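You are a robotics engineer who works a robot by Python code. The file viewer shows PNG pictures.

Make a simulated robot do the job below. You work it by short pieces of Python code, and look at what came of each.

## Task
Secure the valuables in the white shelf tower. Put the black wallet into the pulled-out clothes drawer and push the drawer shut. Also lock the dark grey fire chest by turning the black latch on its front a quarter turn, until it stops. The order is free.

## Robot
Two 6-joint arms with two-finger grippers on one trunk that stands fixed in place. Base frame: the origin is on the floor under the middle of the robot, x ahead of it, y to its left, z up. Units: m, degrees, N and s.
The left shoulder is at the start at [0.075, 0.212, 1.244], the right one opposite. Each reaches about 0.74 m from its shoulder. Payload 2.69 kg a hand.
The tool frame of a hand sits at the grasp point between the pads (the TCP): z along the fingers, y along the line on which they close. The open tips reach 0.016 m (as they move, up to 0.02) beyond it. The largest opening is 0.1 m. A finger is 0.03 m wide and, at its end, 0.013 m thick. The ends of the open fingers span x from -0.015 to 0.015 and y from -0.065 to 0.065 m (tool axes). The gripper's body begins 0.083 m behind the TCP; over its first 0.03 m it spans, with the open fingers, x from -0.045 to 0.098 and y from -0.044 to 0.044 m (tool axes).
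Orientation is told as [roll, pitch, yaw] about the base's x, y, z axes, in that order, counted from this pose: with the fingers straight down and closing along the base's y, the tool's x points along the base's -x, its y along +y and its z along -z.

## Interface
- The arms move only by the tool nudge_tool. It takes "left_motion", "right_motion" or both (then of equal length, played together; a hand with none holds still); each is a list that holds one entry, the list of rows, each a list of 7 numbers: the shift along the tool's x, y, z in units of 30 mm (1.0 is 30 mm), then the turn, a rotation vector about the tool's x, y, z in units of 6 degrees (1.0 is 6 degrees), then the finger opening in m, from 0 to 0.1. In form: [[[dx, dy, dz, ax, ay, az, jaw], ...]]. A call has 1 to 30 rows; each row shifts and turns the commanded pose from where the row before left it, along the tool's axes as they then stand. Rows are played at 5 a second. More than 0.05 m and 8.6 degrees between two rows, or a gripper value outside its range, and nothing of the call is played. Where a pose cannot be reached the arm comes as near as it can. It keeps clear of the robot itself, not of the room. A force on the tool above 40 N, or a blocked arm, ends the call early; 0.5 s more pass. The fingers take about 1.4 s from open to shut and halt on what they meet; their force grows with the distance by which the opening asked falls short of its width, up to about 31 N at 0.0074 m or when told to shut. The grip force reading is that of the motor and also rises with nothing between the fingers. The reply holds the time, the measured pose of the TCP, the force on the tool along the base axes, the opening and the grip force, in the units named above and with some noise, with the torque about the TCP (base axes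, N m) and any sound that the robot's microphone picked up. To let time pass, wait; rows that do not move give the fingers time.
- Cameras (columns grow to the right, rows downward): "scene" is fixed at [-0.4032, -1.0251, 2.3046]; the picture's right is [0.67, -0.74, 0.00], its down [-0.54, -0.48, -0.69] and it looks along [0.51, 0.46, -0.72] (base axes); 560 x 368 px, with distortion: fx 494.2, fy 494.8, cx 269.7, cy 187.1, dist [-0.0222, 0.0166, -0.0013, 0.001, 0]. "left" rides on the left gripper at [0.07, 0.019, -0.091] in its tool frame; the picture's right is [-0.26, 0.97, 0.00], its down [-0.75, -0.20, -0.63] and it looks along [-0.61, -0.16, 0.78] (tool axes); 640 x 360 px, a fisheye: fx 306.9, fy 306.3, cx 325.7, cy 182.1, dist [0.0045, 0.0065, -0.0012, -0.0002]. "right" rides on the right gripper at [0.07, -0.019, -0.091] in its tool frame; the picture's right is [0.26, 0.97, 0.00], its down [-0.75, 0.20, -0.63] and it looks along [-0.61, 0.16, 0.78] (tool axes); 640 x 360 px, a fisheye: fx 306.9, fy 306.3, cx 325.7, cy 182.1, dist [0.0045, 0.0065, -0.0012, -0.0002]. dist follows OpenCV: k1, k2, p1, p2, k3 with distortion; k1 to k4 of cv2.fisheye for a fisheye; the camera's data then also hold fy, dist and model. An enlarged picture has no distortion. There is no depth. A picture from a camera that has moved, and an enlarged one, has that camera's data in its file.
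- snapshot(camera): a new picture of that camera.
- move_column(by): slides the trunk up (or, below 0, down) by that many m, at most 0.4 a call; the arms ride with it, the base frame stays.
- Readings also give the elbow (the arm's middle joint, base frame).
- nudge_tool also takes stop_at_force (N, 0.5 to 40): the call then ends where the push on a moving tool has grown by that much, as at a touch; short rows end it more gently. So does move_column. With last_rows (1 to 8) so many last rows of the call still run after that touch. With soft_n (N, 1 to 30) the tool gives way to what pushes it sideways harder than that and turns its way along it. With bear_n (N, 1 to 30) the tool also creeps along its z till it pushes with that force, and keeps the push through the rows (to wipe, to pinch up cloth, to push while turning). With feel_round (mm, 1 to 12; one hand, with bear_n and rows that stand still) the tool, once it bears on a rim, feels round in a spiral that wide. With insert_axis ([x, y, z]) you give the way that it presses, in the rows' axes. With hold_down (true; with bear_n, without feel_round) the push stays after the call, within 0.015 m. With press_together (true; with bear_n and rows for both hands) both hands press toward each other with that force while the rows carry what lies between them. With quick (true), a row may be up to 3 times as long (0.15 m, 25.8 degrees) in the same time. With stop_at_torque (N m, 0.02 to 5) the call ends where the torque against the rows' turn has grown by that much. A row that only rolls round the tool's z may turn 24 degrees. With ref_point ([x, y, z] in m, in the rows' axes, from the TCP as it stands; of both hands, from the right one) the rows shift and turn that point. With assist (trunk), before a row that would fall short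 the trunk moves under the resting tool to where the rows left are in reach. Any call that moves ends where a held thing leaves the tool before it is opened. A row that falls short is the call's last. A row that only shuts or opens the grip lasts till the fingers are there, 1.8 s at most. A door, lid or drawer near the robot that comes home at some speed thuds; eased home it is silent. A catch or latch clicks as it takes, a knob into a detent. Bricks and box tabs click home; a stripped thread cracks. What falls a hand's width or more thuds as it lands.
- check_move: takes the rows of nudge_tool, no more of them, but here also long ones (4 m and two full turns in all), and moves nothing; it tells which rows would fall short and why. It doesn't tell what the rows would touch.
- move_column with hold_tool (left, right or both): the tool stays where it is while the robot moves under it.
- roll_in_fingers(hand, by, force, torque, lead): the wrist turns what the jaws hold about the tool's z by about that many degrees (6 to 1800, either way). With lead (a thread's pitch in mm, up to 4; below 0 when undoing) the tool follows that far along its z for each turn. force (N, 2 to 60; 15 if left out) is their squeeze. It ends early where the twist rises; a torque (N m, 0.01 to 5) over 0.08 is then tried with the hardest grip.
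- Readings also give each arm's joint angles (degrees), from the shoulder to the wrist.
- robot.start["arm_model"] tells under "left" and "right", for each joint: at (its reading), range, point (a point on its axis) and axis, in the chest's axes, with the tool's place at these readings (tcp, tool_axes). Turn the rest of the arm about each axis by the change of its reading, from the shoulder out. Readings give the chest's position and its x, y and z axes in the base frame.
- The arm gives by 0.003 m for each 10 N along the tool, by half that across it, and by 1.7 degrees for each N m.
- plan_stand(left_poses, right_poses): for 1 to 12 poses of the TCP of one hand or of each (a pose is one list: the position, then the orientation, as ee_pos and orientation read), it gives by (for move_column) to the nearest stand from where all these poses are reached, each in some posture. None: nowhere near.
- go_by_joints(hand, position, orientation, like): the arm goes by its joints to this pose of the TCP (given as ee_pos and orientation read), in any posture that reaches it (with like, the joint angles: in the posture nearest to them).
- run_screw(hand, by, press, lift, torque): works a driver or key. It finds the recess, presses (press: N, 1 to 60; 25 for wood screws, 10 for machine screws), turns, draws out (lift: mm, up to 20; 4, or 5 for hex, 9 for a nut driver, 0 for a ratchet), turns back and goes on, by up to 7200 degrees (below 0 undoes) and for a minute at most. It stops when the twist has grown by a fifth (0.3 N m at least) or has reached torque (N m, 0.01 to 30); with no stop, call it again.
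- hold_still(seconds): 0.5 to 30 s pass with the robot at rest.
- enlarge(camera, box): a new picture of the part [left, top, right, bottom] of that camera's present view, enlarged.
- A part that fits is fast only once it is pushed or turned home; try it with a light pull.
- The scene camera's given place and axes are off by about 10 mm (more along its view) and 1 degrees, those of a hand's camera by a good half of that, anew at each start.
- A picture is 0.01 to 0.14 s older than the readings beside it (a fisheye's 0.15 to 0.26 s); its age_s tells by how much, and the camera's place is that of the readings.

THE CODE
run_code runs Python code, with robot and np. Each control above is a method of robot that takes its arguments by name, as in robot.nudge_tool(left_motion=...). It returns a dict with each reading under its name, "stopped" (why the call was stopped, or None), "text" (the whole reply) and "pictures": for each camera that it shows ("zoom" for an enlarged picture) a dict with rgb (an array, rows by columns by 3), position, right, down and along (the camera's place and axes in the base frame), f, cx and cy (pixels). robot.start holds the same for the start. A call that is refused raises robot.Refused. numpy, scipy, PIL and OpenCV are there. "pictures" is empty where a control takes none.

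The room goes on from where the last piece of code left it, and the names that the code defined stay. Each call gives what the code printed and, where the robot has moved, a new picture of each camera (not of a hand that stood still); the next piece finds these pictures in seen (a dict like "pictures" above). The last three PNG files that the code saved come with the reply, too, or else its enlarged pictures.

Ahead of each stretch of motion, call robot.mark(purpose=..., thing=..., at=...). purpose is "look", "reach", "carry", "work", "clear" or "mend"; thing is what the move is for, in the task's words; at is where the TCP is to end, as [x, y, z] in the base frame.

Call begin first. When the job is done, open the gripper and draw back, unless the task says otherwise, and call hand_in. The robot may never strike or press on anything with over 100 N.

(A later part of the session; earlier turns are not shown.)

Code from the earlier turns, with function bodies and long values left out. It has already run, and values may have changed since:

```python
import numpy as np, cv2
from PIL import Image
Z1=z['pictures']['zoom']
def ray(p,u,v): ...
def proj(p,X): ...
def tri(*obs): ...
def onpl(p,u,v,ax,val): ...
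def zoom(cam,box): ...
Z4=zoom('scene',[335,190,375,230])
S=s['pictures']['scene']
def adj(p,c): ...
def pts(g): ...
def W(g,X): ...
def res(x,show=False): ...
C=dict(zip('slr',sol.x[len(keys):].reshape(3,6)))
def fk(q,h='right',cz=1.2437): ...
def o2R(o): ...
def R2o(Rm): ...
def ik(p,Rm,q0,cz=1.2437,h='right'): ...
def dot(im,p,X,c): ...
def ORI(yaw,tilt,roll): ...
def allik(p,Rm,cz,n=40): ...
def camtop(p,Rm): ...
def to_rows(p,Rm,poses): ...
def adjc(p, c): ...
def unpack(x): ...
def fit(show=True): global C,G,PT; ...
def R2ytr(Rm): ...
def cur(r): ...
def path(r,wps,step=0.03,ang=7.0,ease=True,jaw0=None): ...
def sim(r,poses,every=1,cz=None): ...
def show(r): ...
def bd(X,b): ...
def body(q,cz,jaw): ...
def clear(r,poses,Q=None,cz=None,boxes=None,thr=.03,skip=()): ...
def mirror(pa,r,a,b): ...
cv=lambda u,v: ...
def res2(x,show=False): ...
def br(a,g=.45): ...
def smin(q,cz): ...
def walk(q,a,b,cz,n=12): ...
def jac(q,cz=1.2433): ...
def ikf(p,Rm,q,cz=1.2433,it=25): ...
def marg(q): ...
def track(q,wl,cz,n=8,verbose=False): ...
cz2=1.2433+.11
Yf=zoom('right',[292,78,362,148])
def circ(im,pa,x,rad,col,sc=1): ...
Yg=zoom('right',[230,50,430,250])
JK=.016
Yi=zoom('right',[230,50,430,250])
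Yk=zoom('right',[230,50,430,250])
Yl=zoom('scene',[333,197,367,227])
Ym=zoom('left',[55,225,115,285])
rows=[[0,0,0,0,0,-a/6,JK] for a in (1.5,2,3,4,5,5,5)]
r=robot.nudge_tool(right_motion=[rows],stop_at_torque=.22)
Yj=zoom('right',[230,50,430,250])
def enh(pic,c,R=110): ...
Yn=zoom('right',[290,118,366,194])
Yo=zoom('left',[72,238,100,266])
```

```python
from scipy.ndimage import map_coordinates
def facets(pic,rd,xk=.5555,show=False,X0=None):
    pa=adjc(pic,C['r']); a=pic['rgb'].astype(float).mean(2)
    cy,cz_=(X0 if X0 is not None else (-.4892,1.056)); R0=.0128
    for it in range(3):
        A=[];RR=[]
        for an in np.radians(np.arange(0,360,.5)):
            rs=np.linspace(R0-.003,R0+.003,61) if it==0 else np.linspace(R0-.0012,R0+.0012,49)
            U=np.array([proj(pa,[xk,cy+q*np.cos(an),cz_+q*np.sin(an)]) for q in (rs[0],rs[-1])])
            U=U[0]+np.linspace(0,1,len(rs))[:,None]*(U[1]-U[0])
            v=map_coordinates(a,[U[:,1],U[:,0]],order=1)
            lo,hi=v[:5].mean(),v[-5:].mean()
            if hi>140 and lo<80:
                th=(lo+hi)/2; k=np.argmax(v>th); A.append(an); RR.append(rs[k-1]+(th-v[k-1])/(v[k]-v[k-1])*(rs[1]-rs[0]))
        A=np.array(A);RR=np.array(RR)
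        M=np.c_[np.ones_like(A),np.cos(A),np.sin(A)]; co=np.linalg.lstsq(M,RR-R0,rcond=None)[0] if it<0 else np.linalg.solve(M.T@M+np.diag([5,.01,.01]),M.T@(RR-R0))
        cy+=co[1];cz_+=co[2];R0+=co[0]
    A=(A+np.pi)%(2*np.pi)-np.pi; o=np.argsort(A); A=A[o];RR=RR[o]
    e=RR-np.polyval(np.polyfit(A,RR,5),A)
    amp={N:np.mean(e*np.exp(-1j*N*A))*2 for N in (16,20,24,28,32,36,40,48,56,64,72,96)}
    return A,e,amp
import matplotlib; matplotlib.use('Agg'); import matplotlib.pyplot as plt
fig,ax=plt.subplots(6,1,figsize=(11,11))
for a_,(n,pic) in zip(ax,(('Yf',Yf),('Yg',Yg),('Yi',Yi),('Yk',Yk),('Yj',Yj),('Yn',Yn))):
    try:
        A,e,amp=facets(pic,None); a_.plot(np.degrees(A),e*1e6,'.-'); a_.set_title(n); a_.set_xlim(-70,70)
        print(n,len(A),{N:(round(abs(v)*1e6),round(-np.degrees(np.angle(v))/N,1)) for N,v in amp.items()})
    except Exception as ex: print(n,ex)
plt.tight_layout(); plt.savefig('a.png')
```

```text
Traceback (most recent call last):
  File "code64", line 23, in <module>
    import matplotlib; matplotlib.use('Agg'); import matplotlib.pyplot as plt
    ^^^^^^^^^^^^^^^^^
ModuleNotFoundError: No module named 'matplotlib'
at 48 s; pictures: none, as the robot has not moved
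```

```python
def plotf(items):
    im=np.full((170*len(items),1100,3),255,np.uint8)
    for i,(n,pic) in enumerate(items):
        try:
            A,e,amp=facets(pic,None)
            cv2.putText(im,n,(5,170*i+20),0,.6,(0,0,0))
            for d in range(-90,91,15): cv2.line(im,(550+d*6,170*i),(550+d*6,170*i+169),(220,220,220))
            for a_,v in zip(np.degrees(A),e): cv2.circle(im,(int(550+a_*6),int(170*i+85-np.clip(v*1e6,-80,80))),2,(0,0,255),-1)
            print(n,len(A),{N:(round(abs(v)*1e6),round(float(-np.degrees(np.angle(v))/N),1)) for N,v in amp.items()})
        except Exception as ex: print(n,ex)
    Image.fromarray(im).save('a.png')
plotf((('Yf',Yf),('Yg',Yg),('Yi',Yi),('Yk',Yk),('Yj',Yj),('Yn',Yn)))
```

```text
Yf 390 {16: (3, 6.3), 20: (3, 1.4), 24: (2, -3.9), 28: (2, -4.3), 32: (2, 5.4), 36: (2, -0.2), 40: (2, -3.2), 48: (6, 1.0), 56: (1, -0.0), 64: (1, 1.4), 72: (0, -0.3), 96: (1, -0.5)}
Yg 287 {16: (2, -1.5), 20: (1, 3.9), 24: (0, 1.2), 28: (2, -6.4), 32: (3, 5.3), 36: (2, 3.4), 40: (3, -4.0), 48: (5, 0.3), 56: (2, -2.6), 64: (2, -0.9), 72: (2, 1.7), 96: (1, 0.4)}
Yi 131 {16: (4, -11.0), 20: (1, 2.7), 24: (2, -6.0), 28: (5, 5.5), 32: (8, 2.0), 36: (4, -0.4), 40: (4, -0.5), 48: (8, -0.3), 56: (4, -2.3), 64: (2, 0.6), 72: (3, 2.2), 96: (2, -0.9)}
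Yk 102 {16: (5, 4.0), 20: (4, -1.3), 24: (1, -5.1), 28: (2, 2.4), 32: (1, -0.6), 36: (5, 0.5), 40: (8, -2.1), 48: (11, -1.9), 56: (1, -2.5), 64: (3, 1.6), 72: (1, -1.4), 96: (1, 1.2)}
Yj 120 {16: (7, -0.9), 20: (2, -1.1), 24: (5, 0.3), 28: (7, -0.8), 32: (2, -1.3), 36: (3, -1.5), 40: (8, 1.7), 48: (11, 0.6), 56: (3, 0.6), 64: (3, 1.7), 72: (1, -0.2), 96: (3, 0.9)}
Yn 162 {16: (1, 8.5), 20: (3, 4.4), 24: (1, 4.8), 28: (2, -0.6), 32: (2, -2.2), 36: (1, -3.7), 40: (1, -4.5), 48: (10, 0.7), 56: (3, 1.6), 64: (2, 1.0), 72: (1, -0.7), 96: (4, 0.6)}
at 48 s; pictures: a.png
```

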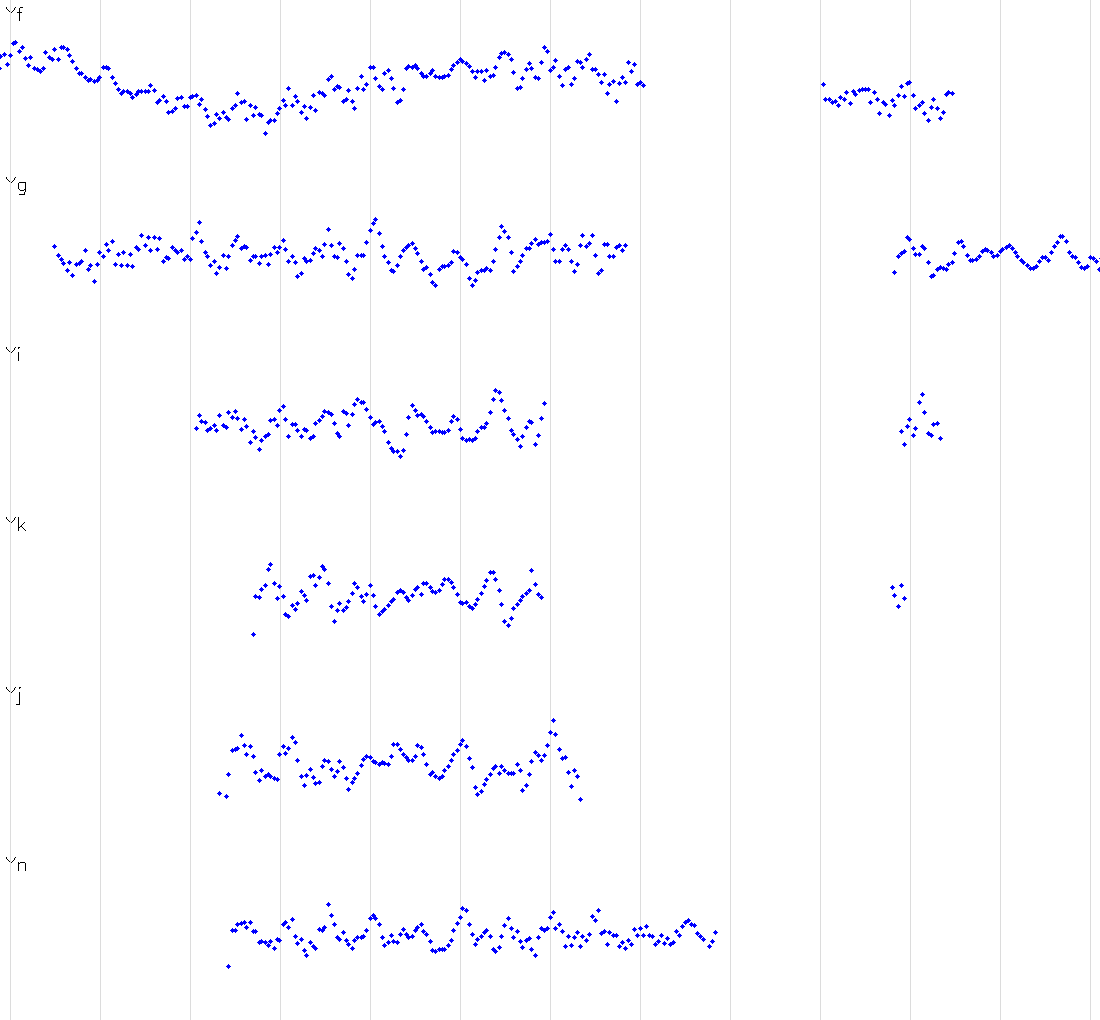

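```python
def centre(pic,ext,xk0=.5555):
    pa=adjc(pic,C['r']); l,rr,t,b=[v/1.5 for v in ext]
    cu,cv_=(l+rr)/2,(t+b)/2
    f=lambda x: (np.linalg.norm(onpl2(pa,l,cv_,x)-onpl2(pa,rr,cv_,x))-.0258)
    from scipy.optimize import brentq
    xk=brentq(f,.54,.58)
    X=(onpl2(pa,cu,t,xk)+onpl2(pa,cu,b,xk))/2
    return xk,X
def onpl2(p,u,v,x):
    o,d=ray(p,u,v); return o+d*(x-o[0])/d[0]
def phase(pic,xk,X):
    pa=adjc(pic,C['r']); a=pic['rgb'].astype(float).mean(2); A=[];RR=[]
    for an in np.radians(np.arange(-75,35,.4)):
        rs=np.linspace(.0110,.0148,77)
        U=np.array([proj(pa,[xk,X[1]+q*np.cos(an),X[2]+q*np.sin(an)]) for q in (rs[0],rs[-1])])
        U=U[0]+np.linspace(0,1,len(rs))[:,None]*(U[1]-U[0])
        v=map_coordinates(a,[U[:,1],U[:,0]],order=1); lo,hi=v[:8].mean(),v[-8:].mean()
        if hi>120 and lo<80:
            th=(lo+hi)/2; k=np.argmax(v>th); A.append(an); RR.append(rs[k-1]+(th-v[k-1])/(v[k]-v[k-1])*(rs[1]-rs[0]))
    A=np.array(A);RR=np.array(RR); e=RR-np.polyval(np.polyfit(A,RR,5),A); v=np.mean(e*np.exp(-48j*A))*2
    return len(A),round(abs(v)*1e6,1),round(float(-np.degrees(np.angle(v))/48),2)
def camroll(pic):
    d=np.array(pic['right']); return np.degrees(np.arctan2(d[2],d[1]))
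for n,pic,ext in (('Yg',Yg,(371,650,401,648)),('Yi',Yi,(325,608,384,637)),('Yk',Yk,(321,613,408,665)),('Yj',Yj,(321,613,408,665)),('Yn',Yn,(80,873,160,856))):
    xk,X=centre(pic,ext); print(n,round(xk,4),X.round(4),phase(pic,xk,X),'camroll',round(camroll(pic),2))
# true roll from the label's edge
for n,pic,a,b in (('Yg',Yg,(368,11),(958,186)),('Yi',Yi,(375,0),(953,174)),('Yk',Yk,(297,0),(958,177)),('Yj',Yj,(399,0),(958,220))):
    pa=adjc(pic,C['r']); A=onpl2(pa,a[0]/1.5,a[1]/1.5,.566); B=onpl2(pa,b[0]/1.5,b[1]/1.5,.566); print(n,'label edge lean',round(np.degrees(np.arctan2(B[1]-A[1],A[2]-B[2])),2))
```

```text
Yg 0.5549 [ 0.5549 -0.488   1.0553] (271, np.float64(2.2), 2.43) camroll -105.3
Yi 0.556 [ 0.556  -0.4878  1.0542] (157, np.float64(6.4), 1.15) camroll -105.33
Yk 0.5567 [ 0.5567 -0.4881  1.0547] (171, np.float64(2.5), 0.31) camroll -104.62
Yj 0.5564 [ 0.5564 -0.4896  1.0555] (227, np.float64(4.5), -2.69) camroll -109.64
Yn 0.5556 [ 0.5556 -0.4901  1.0557] (240, np.float64(3.4), -3.15) camroll -109.64
Yg label edge lean -0.18
Yi label edge lean -0.05
Yk label edge lean -0.89
Yj label edge lean 0.09
at 48 s; pictures: none, as the robot has not moved
```

```python
rows=[[0,0,-d/.03,0,0,-a/6,JK] for a,d in ((2,.002),(4,.001),(4.5,0),(4.5,0),(3.75,0))]
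r=robot.nudge_tool(right_motion=[rows],stop_at_torque=.55); show(r); print(R2ytr(cur(r)[1]))
Yp=zoom('right',[290,118,366,194]); plotf((('Yn',Yn),('Yp',Yp))); print(camroll(Yn),camroll(Yp))
Image.fromarray(br(Yp['rgb'],.45)).resize((960,960),Image.BICUBIC).save('b.png')
```

```text
{'stopped': None, 't': 50.5, 'right_ee_pos': [0.5505, -0.49, 1.053], 'right_orientation': [-89.9, 22.1, 90.0], 'right_wrist_force': [6.8, 1.2, 0.4], 'right_moment': [0.4, 0.34, -0.02], 'right_width': 0.0214, 'right_finger_force': 17.4, 'right_joint angles': [8.5, 33.3, 0.0, 56.8, -5.3, 25.3, -74.1], 'right_elbow': [0.138, -0.369, 1.12], 'chest position': [0.0037, -0.0009, 1.3532]}
["right joints allow a turn about the tool's z of: [250.0, -90.0]"]
(np.float64(-0.03762245910824247), np.float64(89.90734714357102), np.float64(247.89996958040177))
Yn 162 {16: (1, 8.5), 20: (3, 4.4), 24: (1, 4.8), 28: (2, -0.6), 32: (2, -2.2), 36: (1, -3.7), 40: (1, -4.5), 48: (10, 0.7), 56: (3, 1.6), 64: (2, 1.0), 72: (1, -0.7), 96: (4, 0.6)}
Yp 190 {16: (4, 6.1), 20: (1, -1.1), 24: (2, -7.3), 28: (2, -1.9), 32: (3, 2.5), 36: (2, 2.0), 40: (4, 2.6), 48: (11, -2.2), 56: (2, 1.2), 64: (1, -1.8), 72: (1, -2.3), 96: (3, 1.5)}
-109.63994884180282 -127.1895855964993
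at 50 s; pictures: scene, right, a.png, b.png
```

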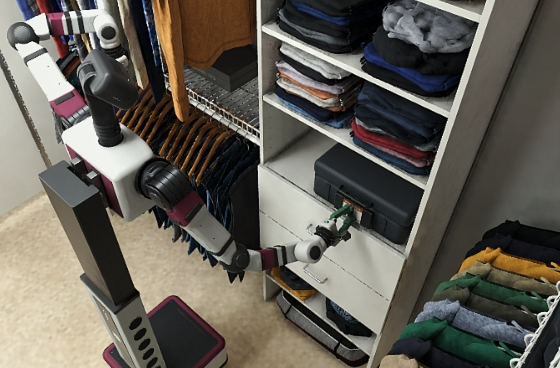

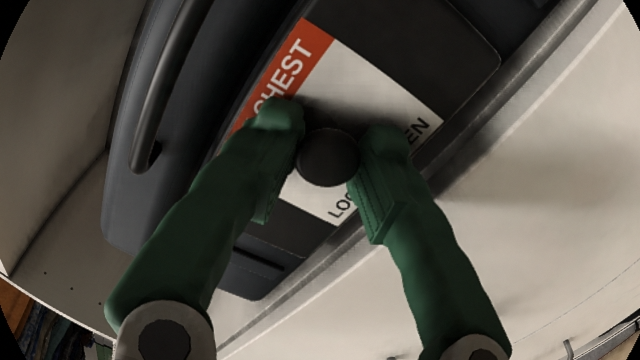

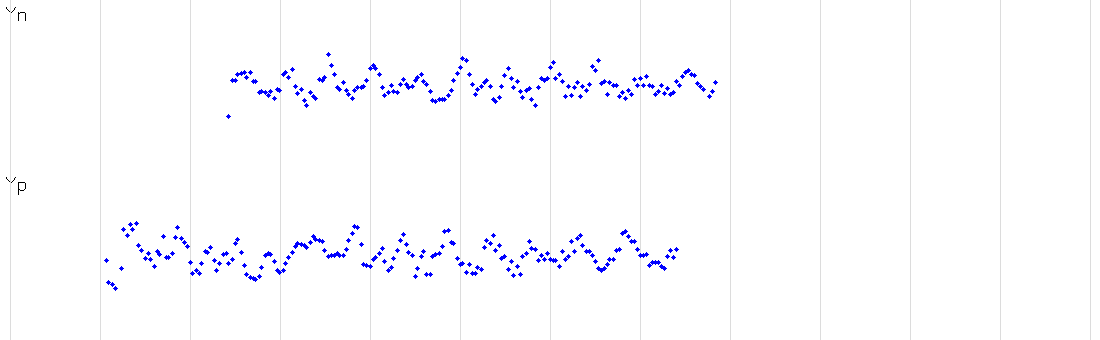

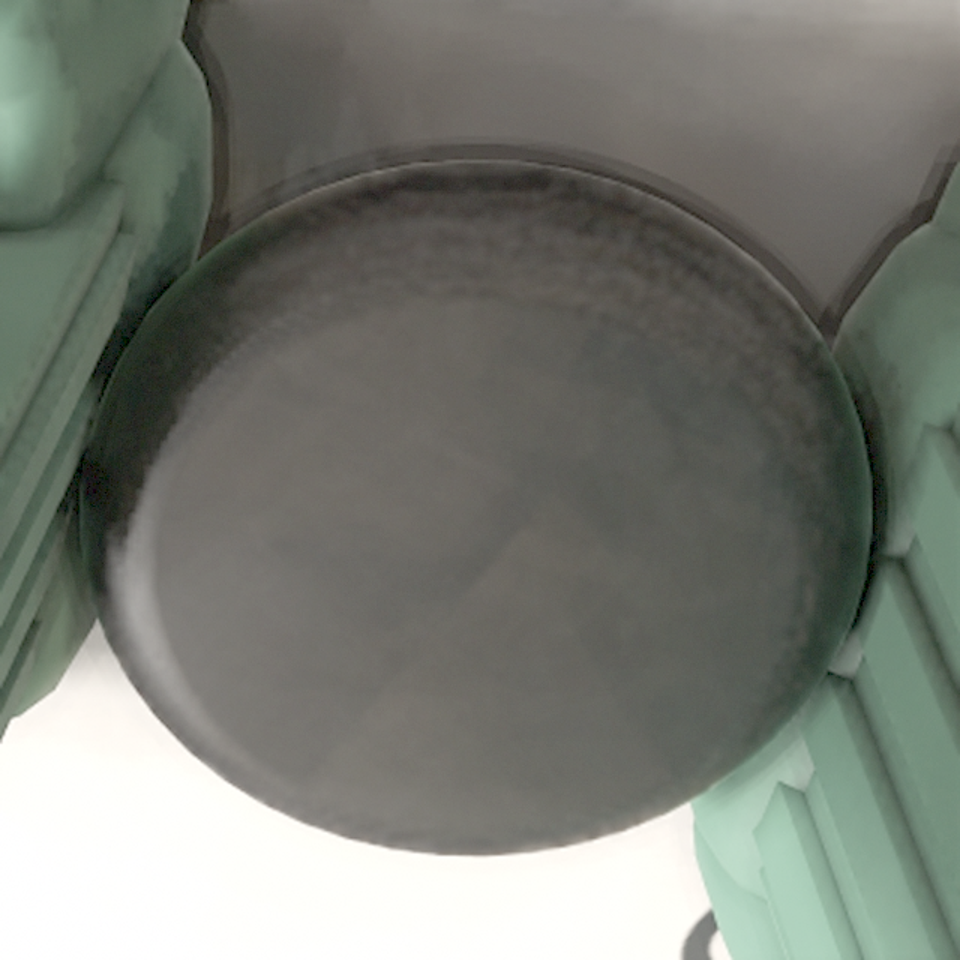

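```python
st=[2,4]+[5]*10+[3.5]+[2]*10
rows=[[0,0,0,0,0,-a/6,JK] for a in st]; print(sum(st), robot.check_move(right_motion=[rows])['text'])
r=robot.nudge_tool(right_motion=[rows],stop_at_torque=.25); show(r); print(R2ytr(cur(r)[1]))
Yq=zoom('right',[290,118,366,194]); print(camroll(Yp),camroll(Yq))
Image.fromarray(br(Yq['rgb'],.45)).resize((960,960),Image.BICUBIC).save('b.png')
```

```text
79.5 every row is in reach
{'stopped': 'stopped in row 8 (right hand): the torque grew by the amount asked; the commanded pose is now the measured one', 't': 53.7, 'right_ee_pos': [0.5508, -0.4879, 1.0533], 'right_orientation': [-90.0, 52.0, 90.1], 'right_wrist_force': [5.0, 0.0, -0.8], 'right_moment': [-0.16, 0.09, 0.03], 'right_width': 0.0214, 'right_finger_force': 17.6, 'right_joint angles': [8.8, 33.3, 0.0, 56.1, -5.7, 25.6, -103.9], 'right_elbow': [0.1413, -0.3669, 1.1207], 'chest position': [0.0027, -0.0005, 1.3541]}
["right joints allow a turn about the tool's z of: [270.0, -70.0]", 'stopped in row 8 (right hand): the torque grew by the amount asked; the commanded pose is now the measured one']
(np.float64(0.09999999999998369), np.float64(90.0), np.float64(218.0))
-127.1895855964993 -157.03989288576759
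at 54 s; pictures: scene, right, b.png
```

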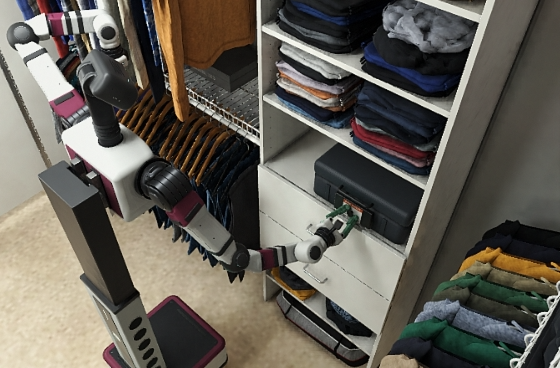

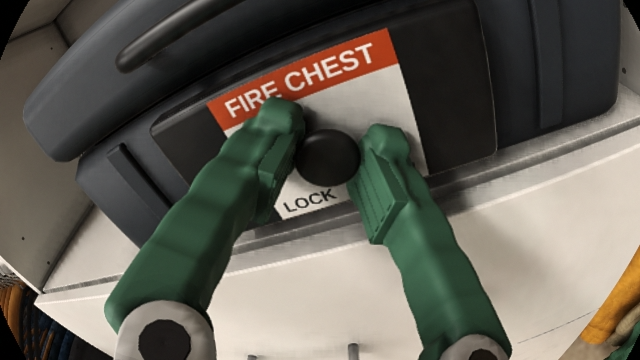

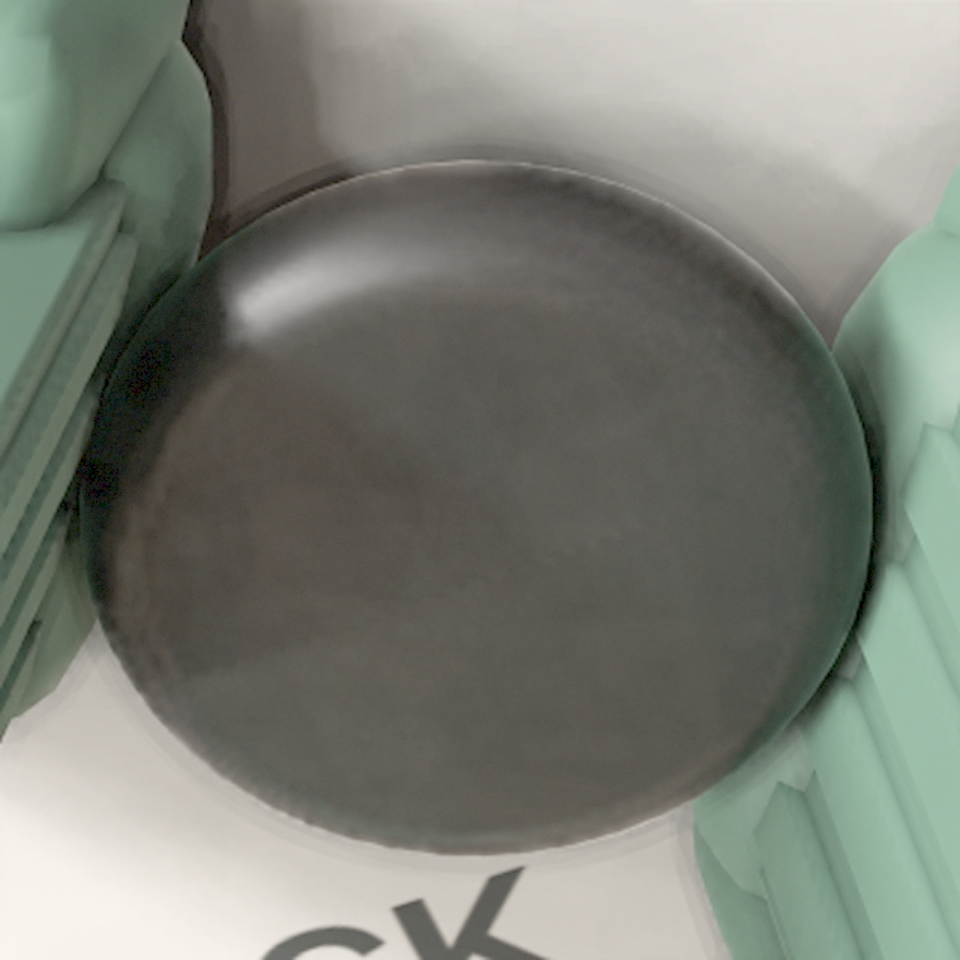

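```python
def handphase(pic,ref=None,lo_a=-60,hi_a=40):
    # outline in the hand's own view: use Yn's geometry for every picture (the disc sits at the same place in them)
    pa=adjc(Yn,C['r']); a=pic['rgb'].astype(float).mean(2); xk,X=centre(Yn,(80,873,160,856)); A=[];RR=[]
    for an in np.radians(np.arange(lo_a,hi_a,.4)):
        rs=np.linspace(.0118,.0145,82)
        U=np.array([proj(pa,[xk,X[1]+q*np.cos(an),X[2]+q*np.sin(an)]) for q in (rs[0],rs[-1])])
        U=U[0]+np.linspace(0,1,len(rs))[:,None]*(U[1]-U[0])
        v=map_coordinates(a,[U[:,1],U[:,0]],order=1); g=np.gradient(cv2.GaussianBlur(v[:,None],(1,0),0,sigmaY=1.5)[:,0]); k=int(np.argmax(g))
        if 8<k<len(rs)-9 and v[k+8]-v[k-8]>35:
            w=np.clip(g[k-5:k+6]-.3*g[k],0,None); A.append(an); RR.append((w*rs[k-5:k+6]).sum()/w.sum())
    A=np.array(A);RR=np.array(RR); e=RR-np.polyval(np.polyfit(A,RR,6),A); e=np.clip(e,-3e-5,3e-5); v=np.mean(e*np.exp(-48j*A))*2
    return A,e,(len(A),round(float(abs(v))*1e6,1),round(float(-np.degrees(np.angle(v))/48),2))
def plot2(items):
    im=np.full((140*len(items),1100,3),255,np.uint8)
    for i,(n,pic) in enumerate(items):
        A,e,o=handphase(pic); print(n,o,'hand roll',round(camroll(pic),1)); cv2.putText(im,n,(5,140*i+20),0,.6,(0,0,0))
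        for d in np.arange(-60,46,7.5): cv2.line(im,(int(650+d*10),140*i),(int(650+d*10),140*i+139),(220,220,220))
        for a_,v in zip(np.degrees(A),e): cv2.circle(im,(int(650+a_*10),int(140*i+70-v*2e6)),2,(0,0,255),-1)
    Image.fromarray(im).save('a.png')
plot2((('Yn',Yn),('Yp',Yp),('Yq',Yq)))
Yr=zoom('scene',[333,197,367,227]); Image.fromarray(br(Yr['rgb'],.7)).resize((1120,738),Image.BICUBIC).save('b.png')
Ys=zoom('left',[72,238,100,266]); Image.fromarray(br(Ys['rgb'],.6)).save('c.png')
```

```text
Yn (250, 1.3, -0.49) hand roll -109.6
Yp (248, 2.3, -1.61) hand roll -127.2
Yq (237, 2.4, -1.74) hand roll -157.0
at 54 s; pictures: a.png, b.png, c.png
```

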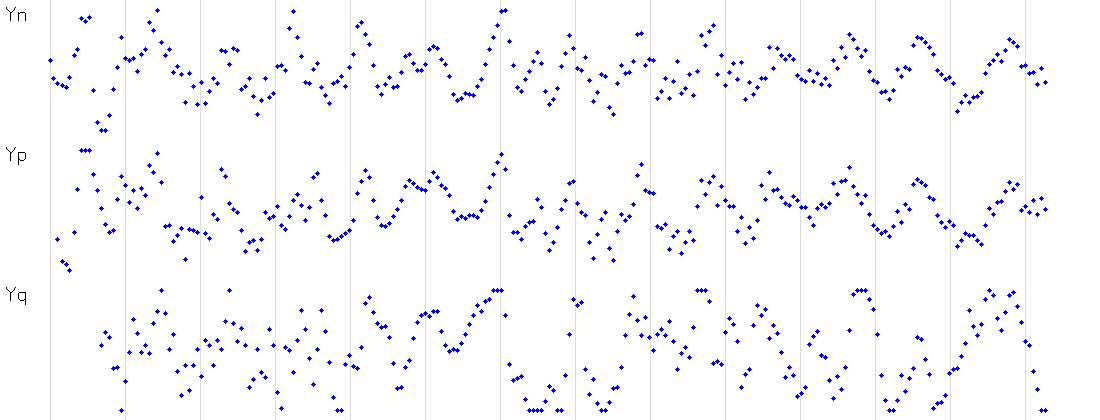

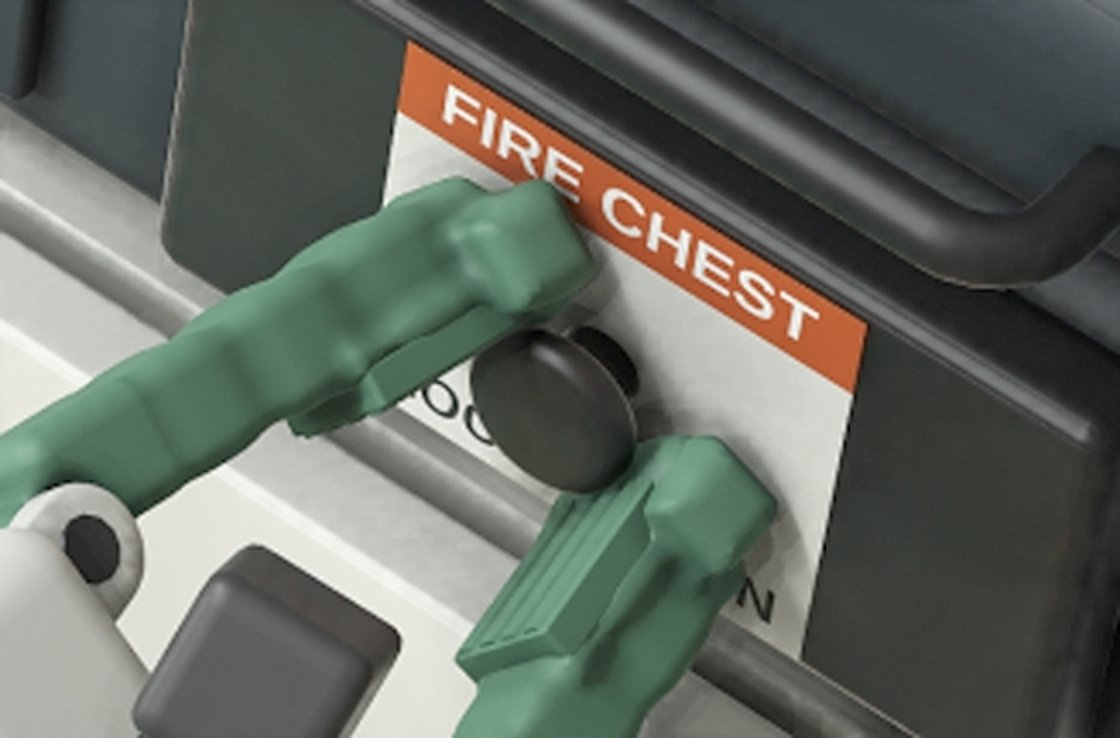

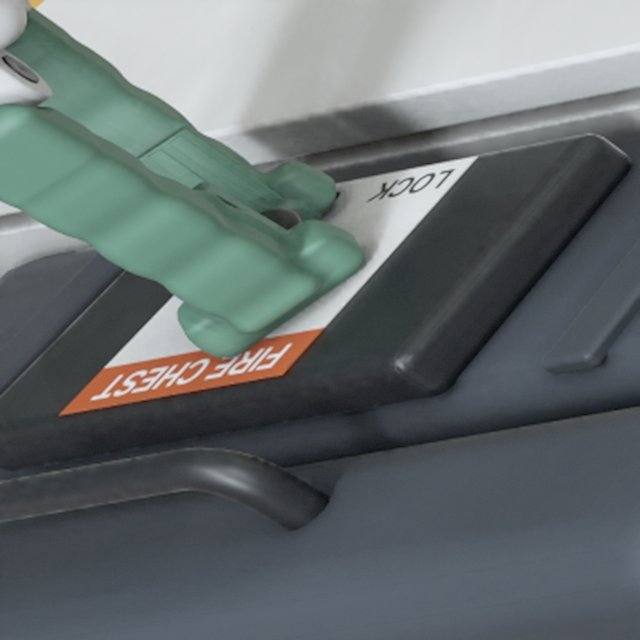

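```python
st=[2,4,4,4,4,4,4,3,2.5,2,2,2,1.75,1.75]
rows=[[0,0,0,0,0,-a/6,JK] for a in st]; print(sum(st))
r=robot.nudge_tool(right_motion=[rows],stop_at_torque=1.0); show(r); print(R2ytr(cur(r)[1]))
Yt=zoom('right',[290,118,366,194]); plot2((('Yp',Yp),('Yq',Yq),('Yt',Yt)))
Image.fromarray(br(Yt['rgb'],.45)).resize((960,960),Image.BICUBIC).save('b.png')
```

```text
41.0
{'stopped': None, 't': 58.7, 'right_ee_pos': [0.5509, -0.4887, 1.0533], 'right_orientation': [90.8, 88.5, -89.2], 'right_wrist_force': [5.3, -3.7, 0.7], 'right_moment': [0.64, 0.06, 0.1], 'right_width': 0.0214, 'right_finger_force': 18.2, 'right_joint angles': [8.8, 33.2, 0.0, 56.4, -5.3, 25.3, -143.8], 'right_elbow': [0.1413, -0.3669, 1.1207], 'chest position': [0.0024, -0.0033, 1.3533]}
["right joints allow a turn about the tool's z of: [310.0, -20.0]"]
(np.float64(0.00027410440925086524), np.float64(90.02094087867503), np.float64(178.50014614719598))
Yp (248, 2.3, -1.61) hand roll -127.2
Yq (237, 2.4, -1.74) hand roll -157.0
Yt (219, 4.6, 1.56) hand roll 163.6
at 59 s; pictures: scene, right, a.png, b.png
```

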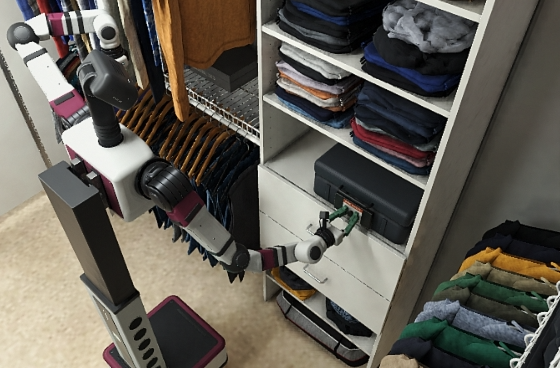

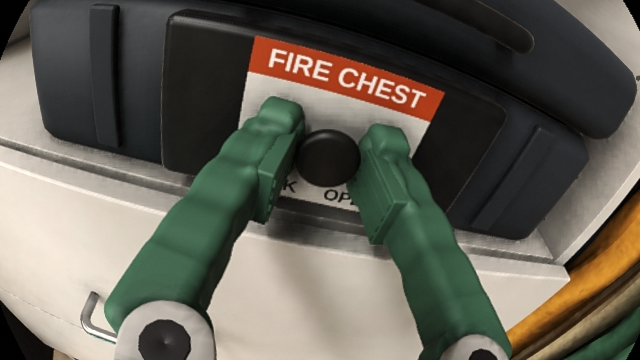

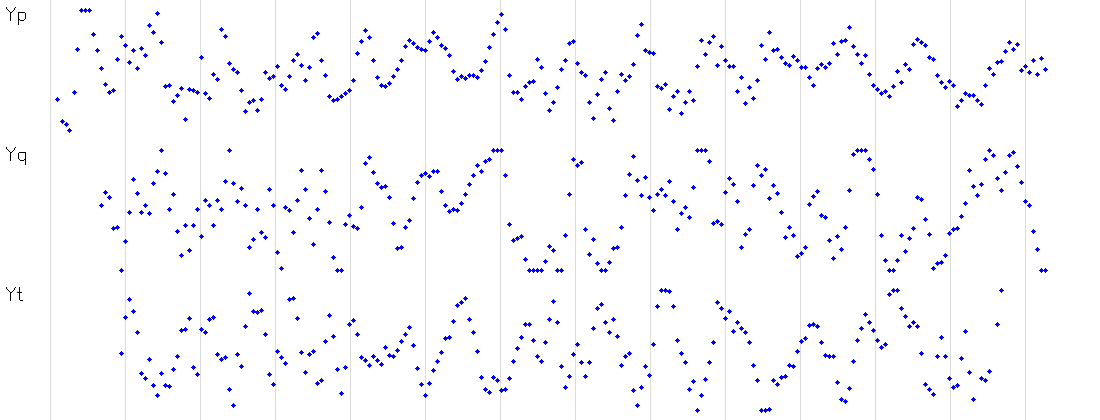

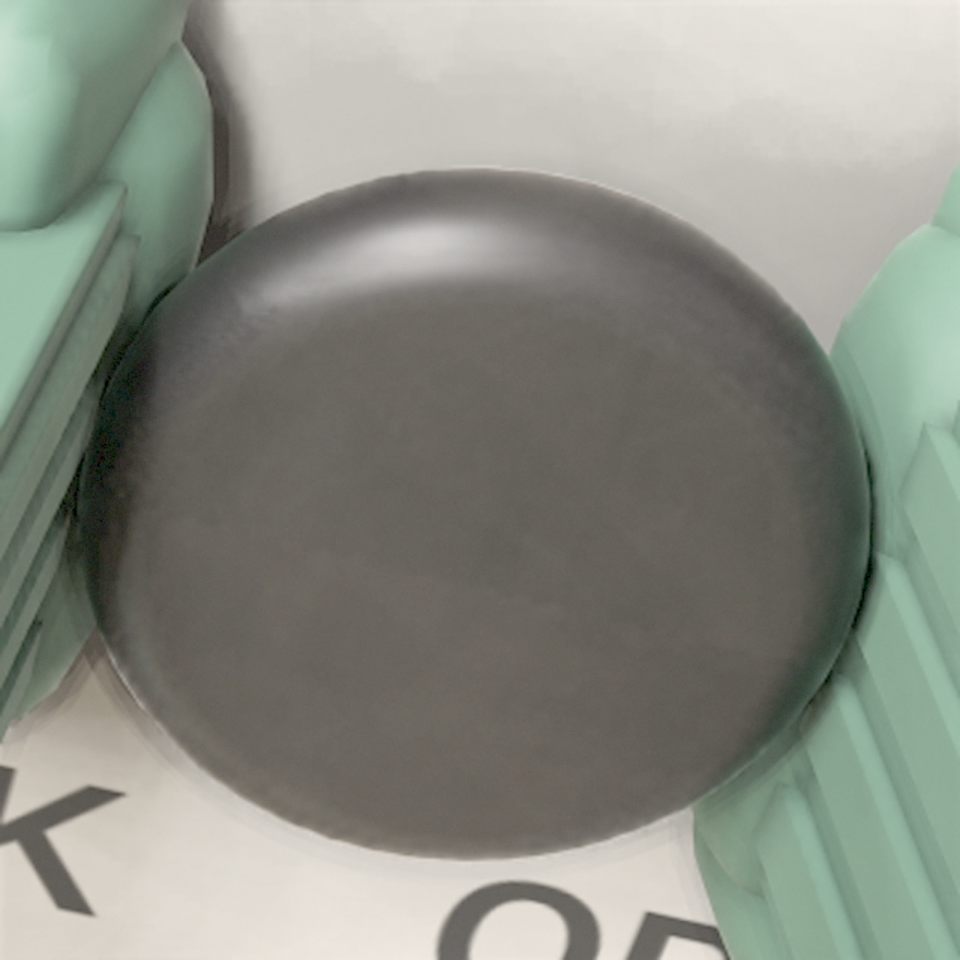

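```python
rows=[[0,0,0,0,0,-a/6,JK] for a in (2,1.75)]
r=robot.nudge_tool(right_motion=[rows],stop_at_torque=.6); show(r); print(R2ytr(cur(r)[1]))
Yu=zoom('right',[290,118,366,194]); plot2((('Yp',Yp),('Yt',Yt),('Yu',Yu)))
Image.fromarray(br(Yu['rgb'],.45)).resize((960,960),Image.BICUBIC).save('b.png')
```

```text
{'stopped': None, 't': 59.6, 'right_ee_pos': [0.5507, -0.4896, 1.0541], 'right_orientation': [88.7, 83.8, -91.4], 'right_wrist_force': [3.8, -1.9, -0.2], 'right_moment': [0.16, 0.02, -0.08], 'right_width': 0.0214, 'right_finger_force': 18.2, 'right_joint angles': [8.6, 33.3, 0.0, 56.8, -5.3, 24.9, -148.4], 'right_elbow': [0.1431, -0.3698, 1.1208], 'chest position': [0.0022, -0.0022, 1.3532]}
["right joints allow a turn about the tool's z of: [320.0, -20.0]"]
(np.float64(-0.1076011603206751), np.float64(89.8596127431298), np.float64(173.801583398581))
Yp (248, 2.3, -1.61) hand roll -127.2
Yt (219, 4.6, 1.56) hand roll 163.6
Yu (230, 3.1, -2.68) hand roll 158.8
at 60 s; pictures: scene, right, a.png, b.png
```

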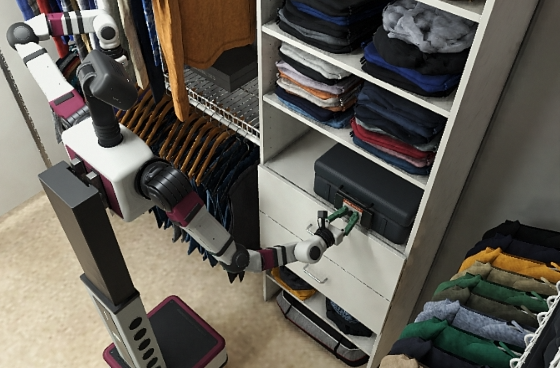

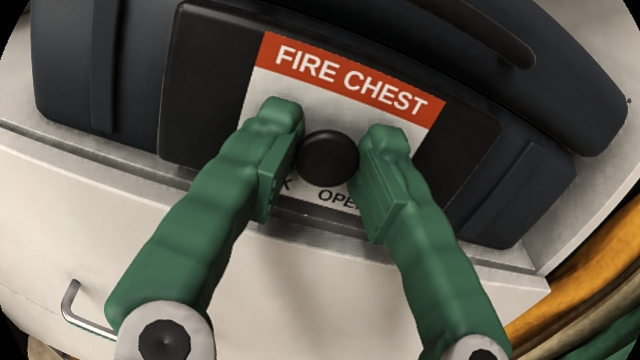

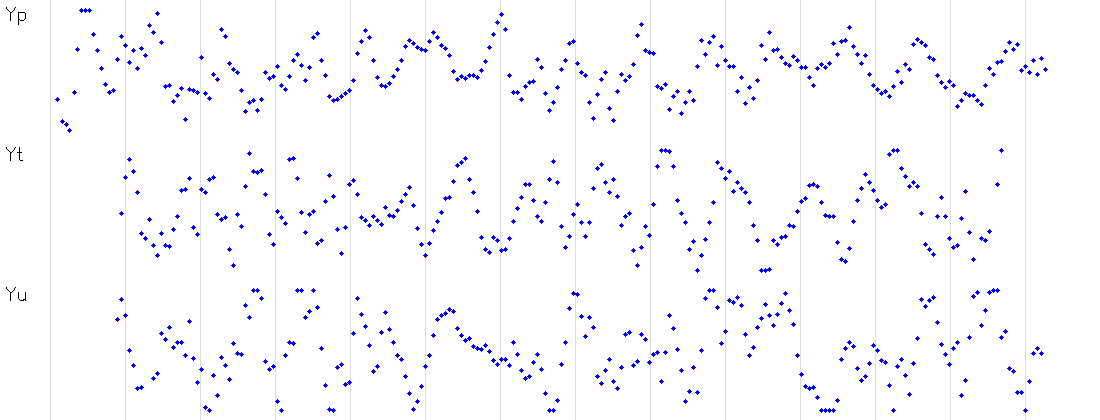

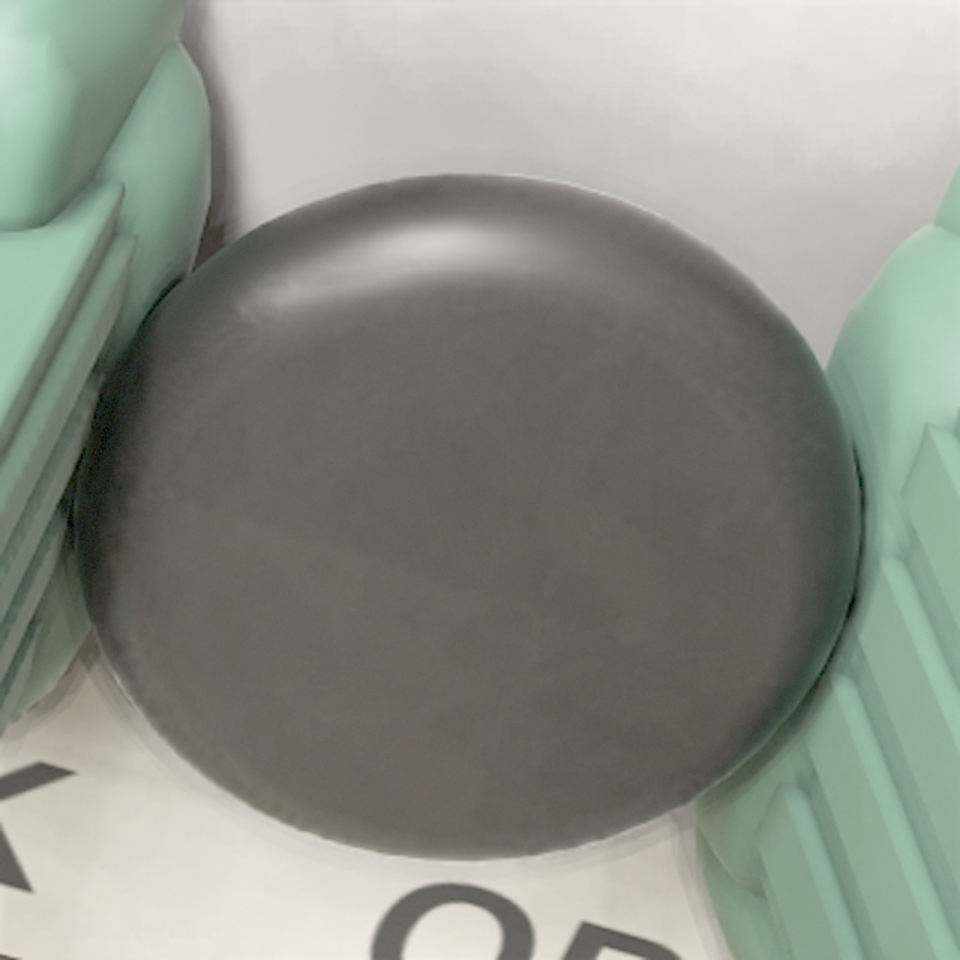

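```python
def outline(pic,pa,xk,c,angs):
    a=pic['rgb'].astype(float).mean(2); A=[];RR=[]
    for an in angs:
        rs=np.linspace(.0112,.0148,109)
        U=np.array([proj(pa,[xk,c[0]+q*np.cos(an),c[1]+q*np.sin(an)]) for q in (rs[0],rs[-1])])
        U=U[0]+np.linspace(0,1,len(rs))[:,None]*(U[1]-U[0])
        v=map_coordinates(a,[U[:,1],U[:,0]],order=1); g=np.gradient(cv2.GaussianBlur(v[:,None],(1,0),0,sigmaY=1.2)[:,0]); k=int(np.argmax(g))
        if 12<k<len(rs)-13:
            lo,hi=v[k-12:k-7].mean(),v[k+8:k+13].mean()
            if hi-lo>45 and hi>95:
                th=(lo+hi)/2; seg=v[k-8:k+9]; j=int(np.argmax(seg>th))
                if j>0: A.append(an); RR.append(rs[k-8+j-1]+(th-seg[j-1])/(seg[j]-seg[j-1])*(rs[1]-rs[0]))
    return np.array(A),np.array(RR)
def wphase(pic,ext,plot=None):
    pa=adjc(pic,C['r']); xk,X=centre(pic,ext)
    A,RR=outline(pic,pa,xk,X[1:],np.radians(np.arange(-180,180,.4)))
    from scipy.ndimage import gaussian_filter1d
    segs=np.split(np.arange(len(A)),np.where(np.diff(A)>np.radians(2))[0]+1); out=[]
    for sg in segs:
        if len(sg)<70: continue
        a_=A[sg]; e=RR[sg]-gaussian_filter1d(RR[sg],9,mode='nearest'); e=np.clip(e,-3e-5,3e-5); w=np.hanning(len(sg))**.5
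        best=max(((abs(np.sum(w*e*np.exp(-1j*N*(a_-a_.mean())))),N) for N in np.arange(42,57,.5)))
        N=best[1]; v=np.sum(w*e*np.exp(-1j*N*(a_-a_.mean())))/w.sum()*2
        pk=np.degrees(a_.mean()-np.angle(v)/N)
        out.append((round(np.degrees(a_[0])),round(np.degrees(a_[-1])),'N',float(N),'amp',round(float(abs(v))*1e6,1),'ph',round(float((pk+3.75)%7.5-3.75),1)))
    return out
for n,pic,ext in (('Yf',Yf,(110*1.5,523*1.5,121*1.5,516*1.5)),('Yg',Yg,(371,650,401,648)),('Yi',Yi,(325,608,384,637)),('Yk',Yk,(321,613,408,665)),('Yj',Yj,(321,613,408,665)),('Yn',Yn,(80,873,160,856)),('Yp',Yp,(80,873,160,856)),('Yq',Yq,(80,873,160,856)),('Yt',Yt,(79,871,167,859)),('Yu',Yu,(74,861,174,861))):
    print(n,round(camroll(pic),1),wphase(pic,ext))
```

```text
Yf -104.5 [(-119, 168, 'N', 50.0, 'amp', 6.9, 'ph', -1.2)]
Yg -105.3 [(-108, 114, 'N', 50.5, 'amp', 6.4, 'ph', -0.9)]
Yi -105.3 [(-61, 70, 'N', 51.0, 'amp', 10.0, 'ph', -1.1)]
Yk -104.6 [(-61, 60, 'N', 52.0, 'amp', 10.1, 'ph', -2.6)]
Yj -109.6 [(-63, 53, 'N', 52.0, 'amp', 8.9, 'ph', -0.2)]
Yn -109.6 [(-60, 53, 'N', 51.0, 'amp', 10.2, 'ph', -0.6)]
Yp -127.2 [(-75, 35, 'N', 51.0, 'amp', 9.5, 'ph', -3.3)]
Yq -157.0 [(-97, 1, 'N', 51.5, 'amp', 10.3, 'ph', -3.2)]
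Yt 163.6 [(-140, -57, 'N', 52.0, 'amp', 12.2, 'ph', -1.0), (46, 130, 'N', 50.0, 'amp', 11.2, 'ph', -1.7)]
Yu 158.8 [(-134, -55, 'N', 51.0, 'amp', 13.0, 'ph', -2.1), (39, 126, 'N', 49.5, 'amp', 6.4, 'ph', -1.5)]
at 60 s; pictures: none, as the robot has not moved
```

```python
from scipy.ndimage import gaussian_filter1d
EX=(('Yf',Yf,(110*1.5,523*1.5,121*1.5,516*1.5)),('Yg',Yg,(371,650,401,648)),('Yi',Yi,(325,608,384,637)),('Yk',Yk,(321,613,408,665)),('Yj',Yj,(321,613,408,665)),('Yn',Yn,(80,873,160,856)),('Yp',Yp,(80,873,160,856)),('Yq',Yq,(80,873,160,856)),('Yt',Yt,(79,871,167,859)),('Yu',Yu,(74,861,174,861)))
def resid(pic,ext):
    pa=adjc(pic,C['r']); xk,X=centre(pic,ext)
    A,RR=outline(pic,pa,xk,X[1:],np.radians(np.arange(-180,180,.4)))
    segs=[sg for sg in np.split(np.arange(len(A)),np.where(np.diff(A)>np.radians(2))[0]+1) if len(sg)>40]
    return np.concatenate([A[sg] for sg in segs]),np.concatenate([np.clip(RR[sg]-gaussian_filter1d(RR[sg],9,mode='nearest'),-3e-5,3e-5) for sg in segs])
RS={n:resid(pic,ext) for n,pic,ext in EX}
for n in ('Yf','Yg','Yt','Yu'):
    A,e=RS[n]; print(n,{N:round(float(abs(np.mean(e*np.exp(-1j*N*A))))*2e6,1) for N in range(46,55)})
for N in (48,50,51,52):
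    per=360/N; print('N',N)
    for n,pic,ext in EX:
        A,e=RS[n]; v=np.mean(e*np.exp(-1j*N*A))*2; ph=-np.degrees(np.angle(v))/N; h=(camroll(pic)+105.3+180)%360-180
        print('  ',n,'hand',round(h,1),'amp',round(abs(v)*1e6,1),'world',round(ph,1),'in hand',round((ph-h+per/2)%per-per/2,1))
```

```text
Yf {46: 4.8, 47: 4.1, 48: 5.2, 49: 3.1, 50: 6.6, 51: 1.6, 52: 1.6, 53: 1.5, 54: 1.9}
Yg {46: 3.7, 47: 4.2, 48: 2.0, 49: 3.3, 50: 6.2, 51: 3.1, 52: 1.7, 53: 3.7, 54: 3.1}
Yt {46: 5.1, 47: 1.4, 48: 6.9, 49: 1.9, 50: 10.2, 51: 1.3, 52: 9.4, 53: 2.5, 54: 3.7}
Yu {46: 2.5, 47: 1.9, 48: 4.6, 49: 1.6, 50: 8.2, 51: 4.1, 52: 8.1, 53: 3.7, 54: 3.5}
N 48
   Yf hand 0.8 amp 5.2 world 0.9 in hand 0.1
   Yg hand -0.0 amp 2.0 world 2.9 in hand 2.9
   Yi hand -0.0 amp 3.9 world -2.2 in hand -2.2
   Yk hand 0.7 amp 3.3 world 3.4 in hand 2.8
   Yj hand -4.3 amp 3.7 world -1.4 in hand 2.9
   Yn hand -4.3 amp 1.4 world -1.6 in hand 2.8
   Yp hand -21.9 amp 2.6 world 3.1 in hand 2.4
   Yq hand -51.7 amp 4.1 world 3.3 in hand 2.5
   Yt hand -91.1 amp 6.9 world -2.1 in hand -1.0
   Yu hand -95.9 amp 4.6 world -1.9 in hand -3.5
N 50
   Yf hand 0.8 amp 6.6 world -0.5 in hand -1.2
   Yg hand -0.0 amp 6.2 world -0.6 in hand -0.6
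   Yi hand -0.0 amp 8.4 world -0.3 in hand -0.2
   Yk hand 0.7 amp 5.8 world -2.0 in hand -2.7
   Yj hand -4.3 amp 6.4 world -0.1 in hand -3.0
   Yn hand -4.3 amp 8.6 world -0.2 in hand -3.1
   Yp hand -21.9 amp 8.6 world 3.5 in hand -3.4
   Yq hand -51.7 amp 8.2 world 2.5 in hand -3.4
   Yt hand -91.1 amp 10.2 world 2.2 in hand -0.3
   Yu hand -95.9 amp 8.2 world 1.8 in hand -3.1
N 51
   Yf hand 0.8 amp 1.6 world 0.8 in hand 0.0
   Yg hand -0.0 amp 3.1 world -0.5 in hand -0.5
   Yi hand -0.0 amp 8.1 world -0.4 in hand -0.4
   Yk hand 0.7 amp 7.7 world -2.1 in hand -2.8
   Yj hand -4.3 amp 6.6 world -0.2 in hand -2.9
   Yn hand -4.3 amp 9.7 world -0.4 in hand -3.1
   Yp hand -21.9 amp 9.2 world 3.1 in hand -3.3
   Yq hand -51.7 amp 9.3 world 1.6 in hand -3.2
   Yt hand -91.1 amp 1.3 world 2.3 in hand 1.7
   Yu hand -95.9 amp 4.1 world -0.7 in hand 3.4
N 52
   Yf hand 0.8 amp 1.6 world -1.3 in hand -2.1
   Yg hand -0.0 amp 1.7 world -1.0 in hand -1.0
   Yi hand -0.0 amp 6.9 world -0.9 in hand -0.9
   Yk hand 0.7 amp 8.3 world -2.5 in hand -3.2
   Yj hand -4.3 amp 5.9 world -0.6 in hand -3.2
   Yn hand -4.3 amp 8.2 world -0.8 in hand -3.3
   Yp hand -21.9 amp 7.2 world 2.5 in hand -3.3
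   Yq hand -51.7 amp 8.4 world 0.5 in hand -3.2
   Yt hand -91.1 amp 9.4 world -1.4 in hand -0.3
   Yu hand -95.9 amp 8.1 world -1.9 in hand -3.0
at 60 s; pictures: none, as the robot has not moved
```

```python
p,Rm=cur(r); y0,t0,r0=R2ytr(Rm)
ds=np.cumsum([.005,.012,.02,.022,.018,.01,.003])
poses=[(p+[-d,0,0],Rm,.05) for d in ds]
rows=[[0,0,0,0,0,0,.05]]+to_rows(p,Rm,poses)
Q=sim(r,poses,3); print([round(smin(q,cz2),3) for q in Q])
c=robot.check_move(right_motion=[rows]); print(c['text'])
if 'every row' in c['text']:
    robot.mark(purpose='clear',thing='black latch of the fire chest',at=[float(v) for v in poses[-1][0]])
    r=robot.nudge_tool(right_motion=[rows]); show(r)
```

```text
0 [ 0.546 -0.49   1.054] [   8.   33.    0.   57.   -5.   25. -148.] 0.0 elb [ 0.14  -0.369  1.12 ] wr [ 0.341 -0.489  1.055] lnk [ 0.341 -0.417  0.998]
3 [ 0.492 -0.49   1.054] [  -4.   35.    0.   72.    3.   21. -154.] 0.0 elb [ 0.078 -0.38   1.118] wr [ 0.287 -0.489  1.055] lnk [ 0.287 -0.412  1.005]
6 [ 0.461 -0.49   1.054] [ -10.   37.    0.   79.   10.   20. -159.] 0.0 elb [ 0.045 -0.385  1.123] wr [ 0.256 -0.489  1.055] lnk [ 0.256 -0.407  1.013]
[np.float64(0.226), np.float64(0.221), np.float64(0.207), np.float64(0.189), np.float64(0.174), np.float64(0.165), np.float64(0.163)]
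every row is in reach
{'stopped': None, 't': 62.7, 'right_ee_pos': [0.4554, -0.488, 1.0551], 'right_orientation': [91.5, 83.4, -88.7], 'right_wrist_force': [0.8, 0.8, 0.2], 'right_moment': [0.0, 0.01, 0.01], 'right_width': 0.0505, 'right_finger_force': 0.1, 'right_joint angles': [-11.5, 36.9, 0.0, 81.3, 12.2, 20.0, -161.6], 'right_elbow': [0.0367, -0.383, 1.1234], 'chest position': [0.0007, -0.0003, 1.353]}
["right joints allow a turn about the tool's z of: [330.0, -10.0]"]
at 63 s; pictures: scene, right
```

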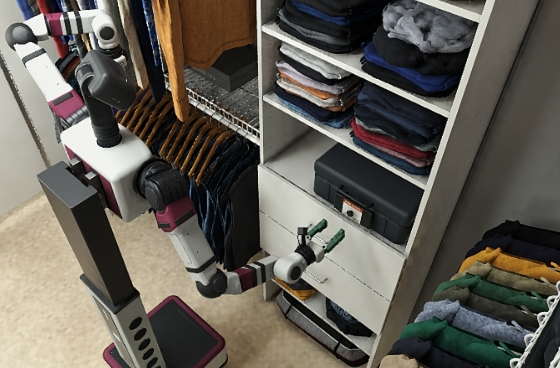

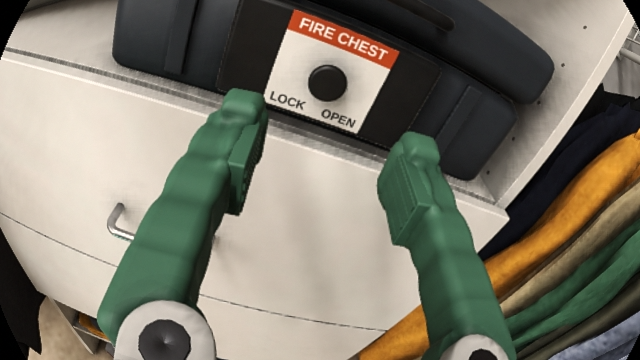

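```python
Yv=zoom('right',[298,53,358,113])
a=Yv['rgb'].astype(float).mean(2); m=(a<75).astype(np.uint8); m=cv2.morphologyEx(m,cv2.MORPH_OPEN,np.ones((5,5)))
n_,lab,st_,cen=cv2.connectedComponentsWithStats(m); k=lab[400,320]; x,y,w,h,_=st_[k]; print(x,y,w,h)
A,e=resid(Yv,(x*1.5,(x+w)*1.5,y*1.5,(y+h)*1.5))
print({N:round(float(abs(np.mean(e*np.exp(-1j*N*A))))*2e6,1) for N in range(46,55)})
v=np.mean(e*np.exp(-50j*A))*2; print('world phase now',-np.degrees(np.angle(v))/50,len(A))
Z1n=zoom('scene',[220,110,440,340]); Z4n=zoom('scene',[335,190,375,230]); Zdn=zoom('scene',[370,235,420,345])
Image.fromarray(np.vstack([np.hstack([Z1['rgb'],Z1n['rgb']]),np.hstack([Z4['rgb'],Z4n['rgb']])])).save('a.png')
Sn=robot.snapshot(camera='scene')['pictures']['scene']
d=np.abs(cv2.GaussianBlur(Sn['rgb'].astype(np.float32),(0,0),1)-cv2.GaussianBlur(S['rgb'].astype(np.float32),(0,0),1)).mean(2)
Image.fromarray(np.clip(d*4,0,255).astype(np.uint8)).resize((1120,736)).save('b.png')
Image.fromarray(Zdn['rgb']).resize((1120,738),Image.BICUBIC).save('c.png')
```

```text
159 171 317 320
{46: 1.7, 47: 1.5, 48: 9.5, 49: 2.3, 50: 3.4, 51: 1.3, 52: 1.5, 53: 0.4, 54: 1.5}
world phase now 2.748559376064091 833
at 63 s; pictures: a.png, b.png, c.png
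```

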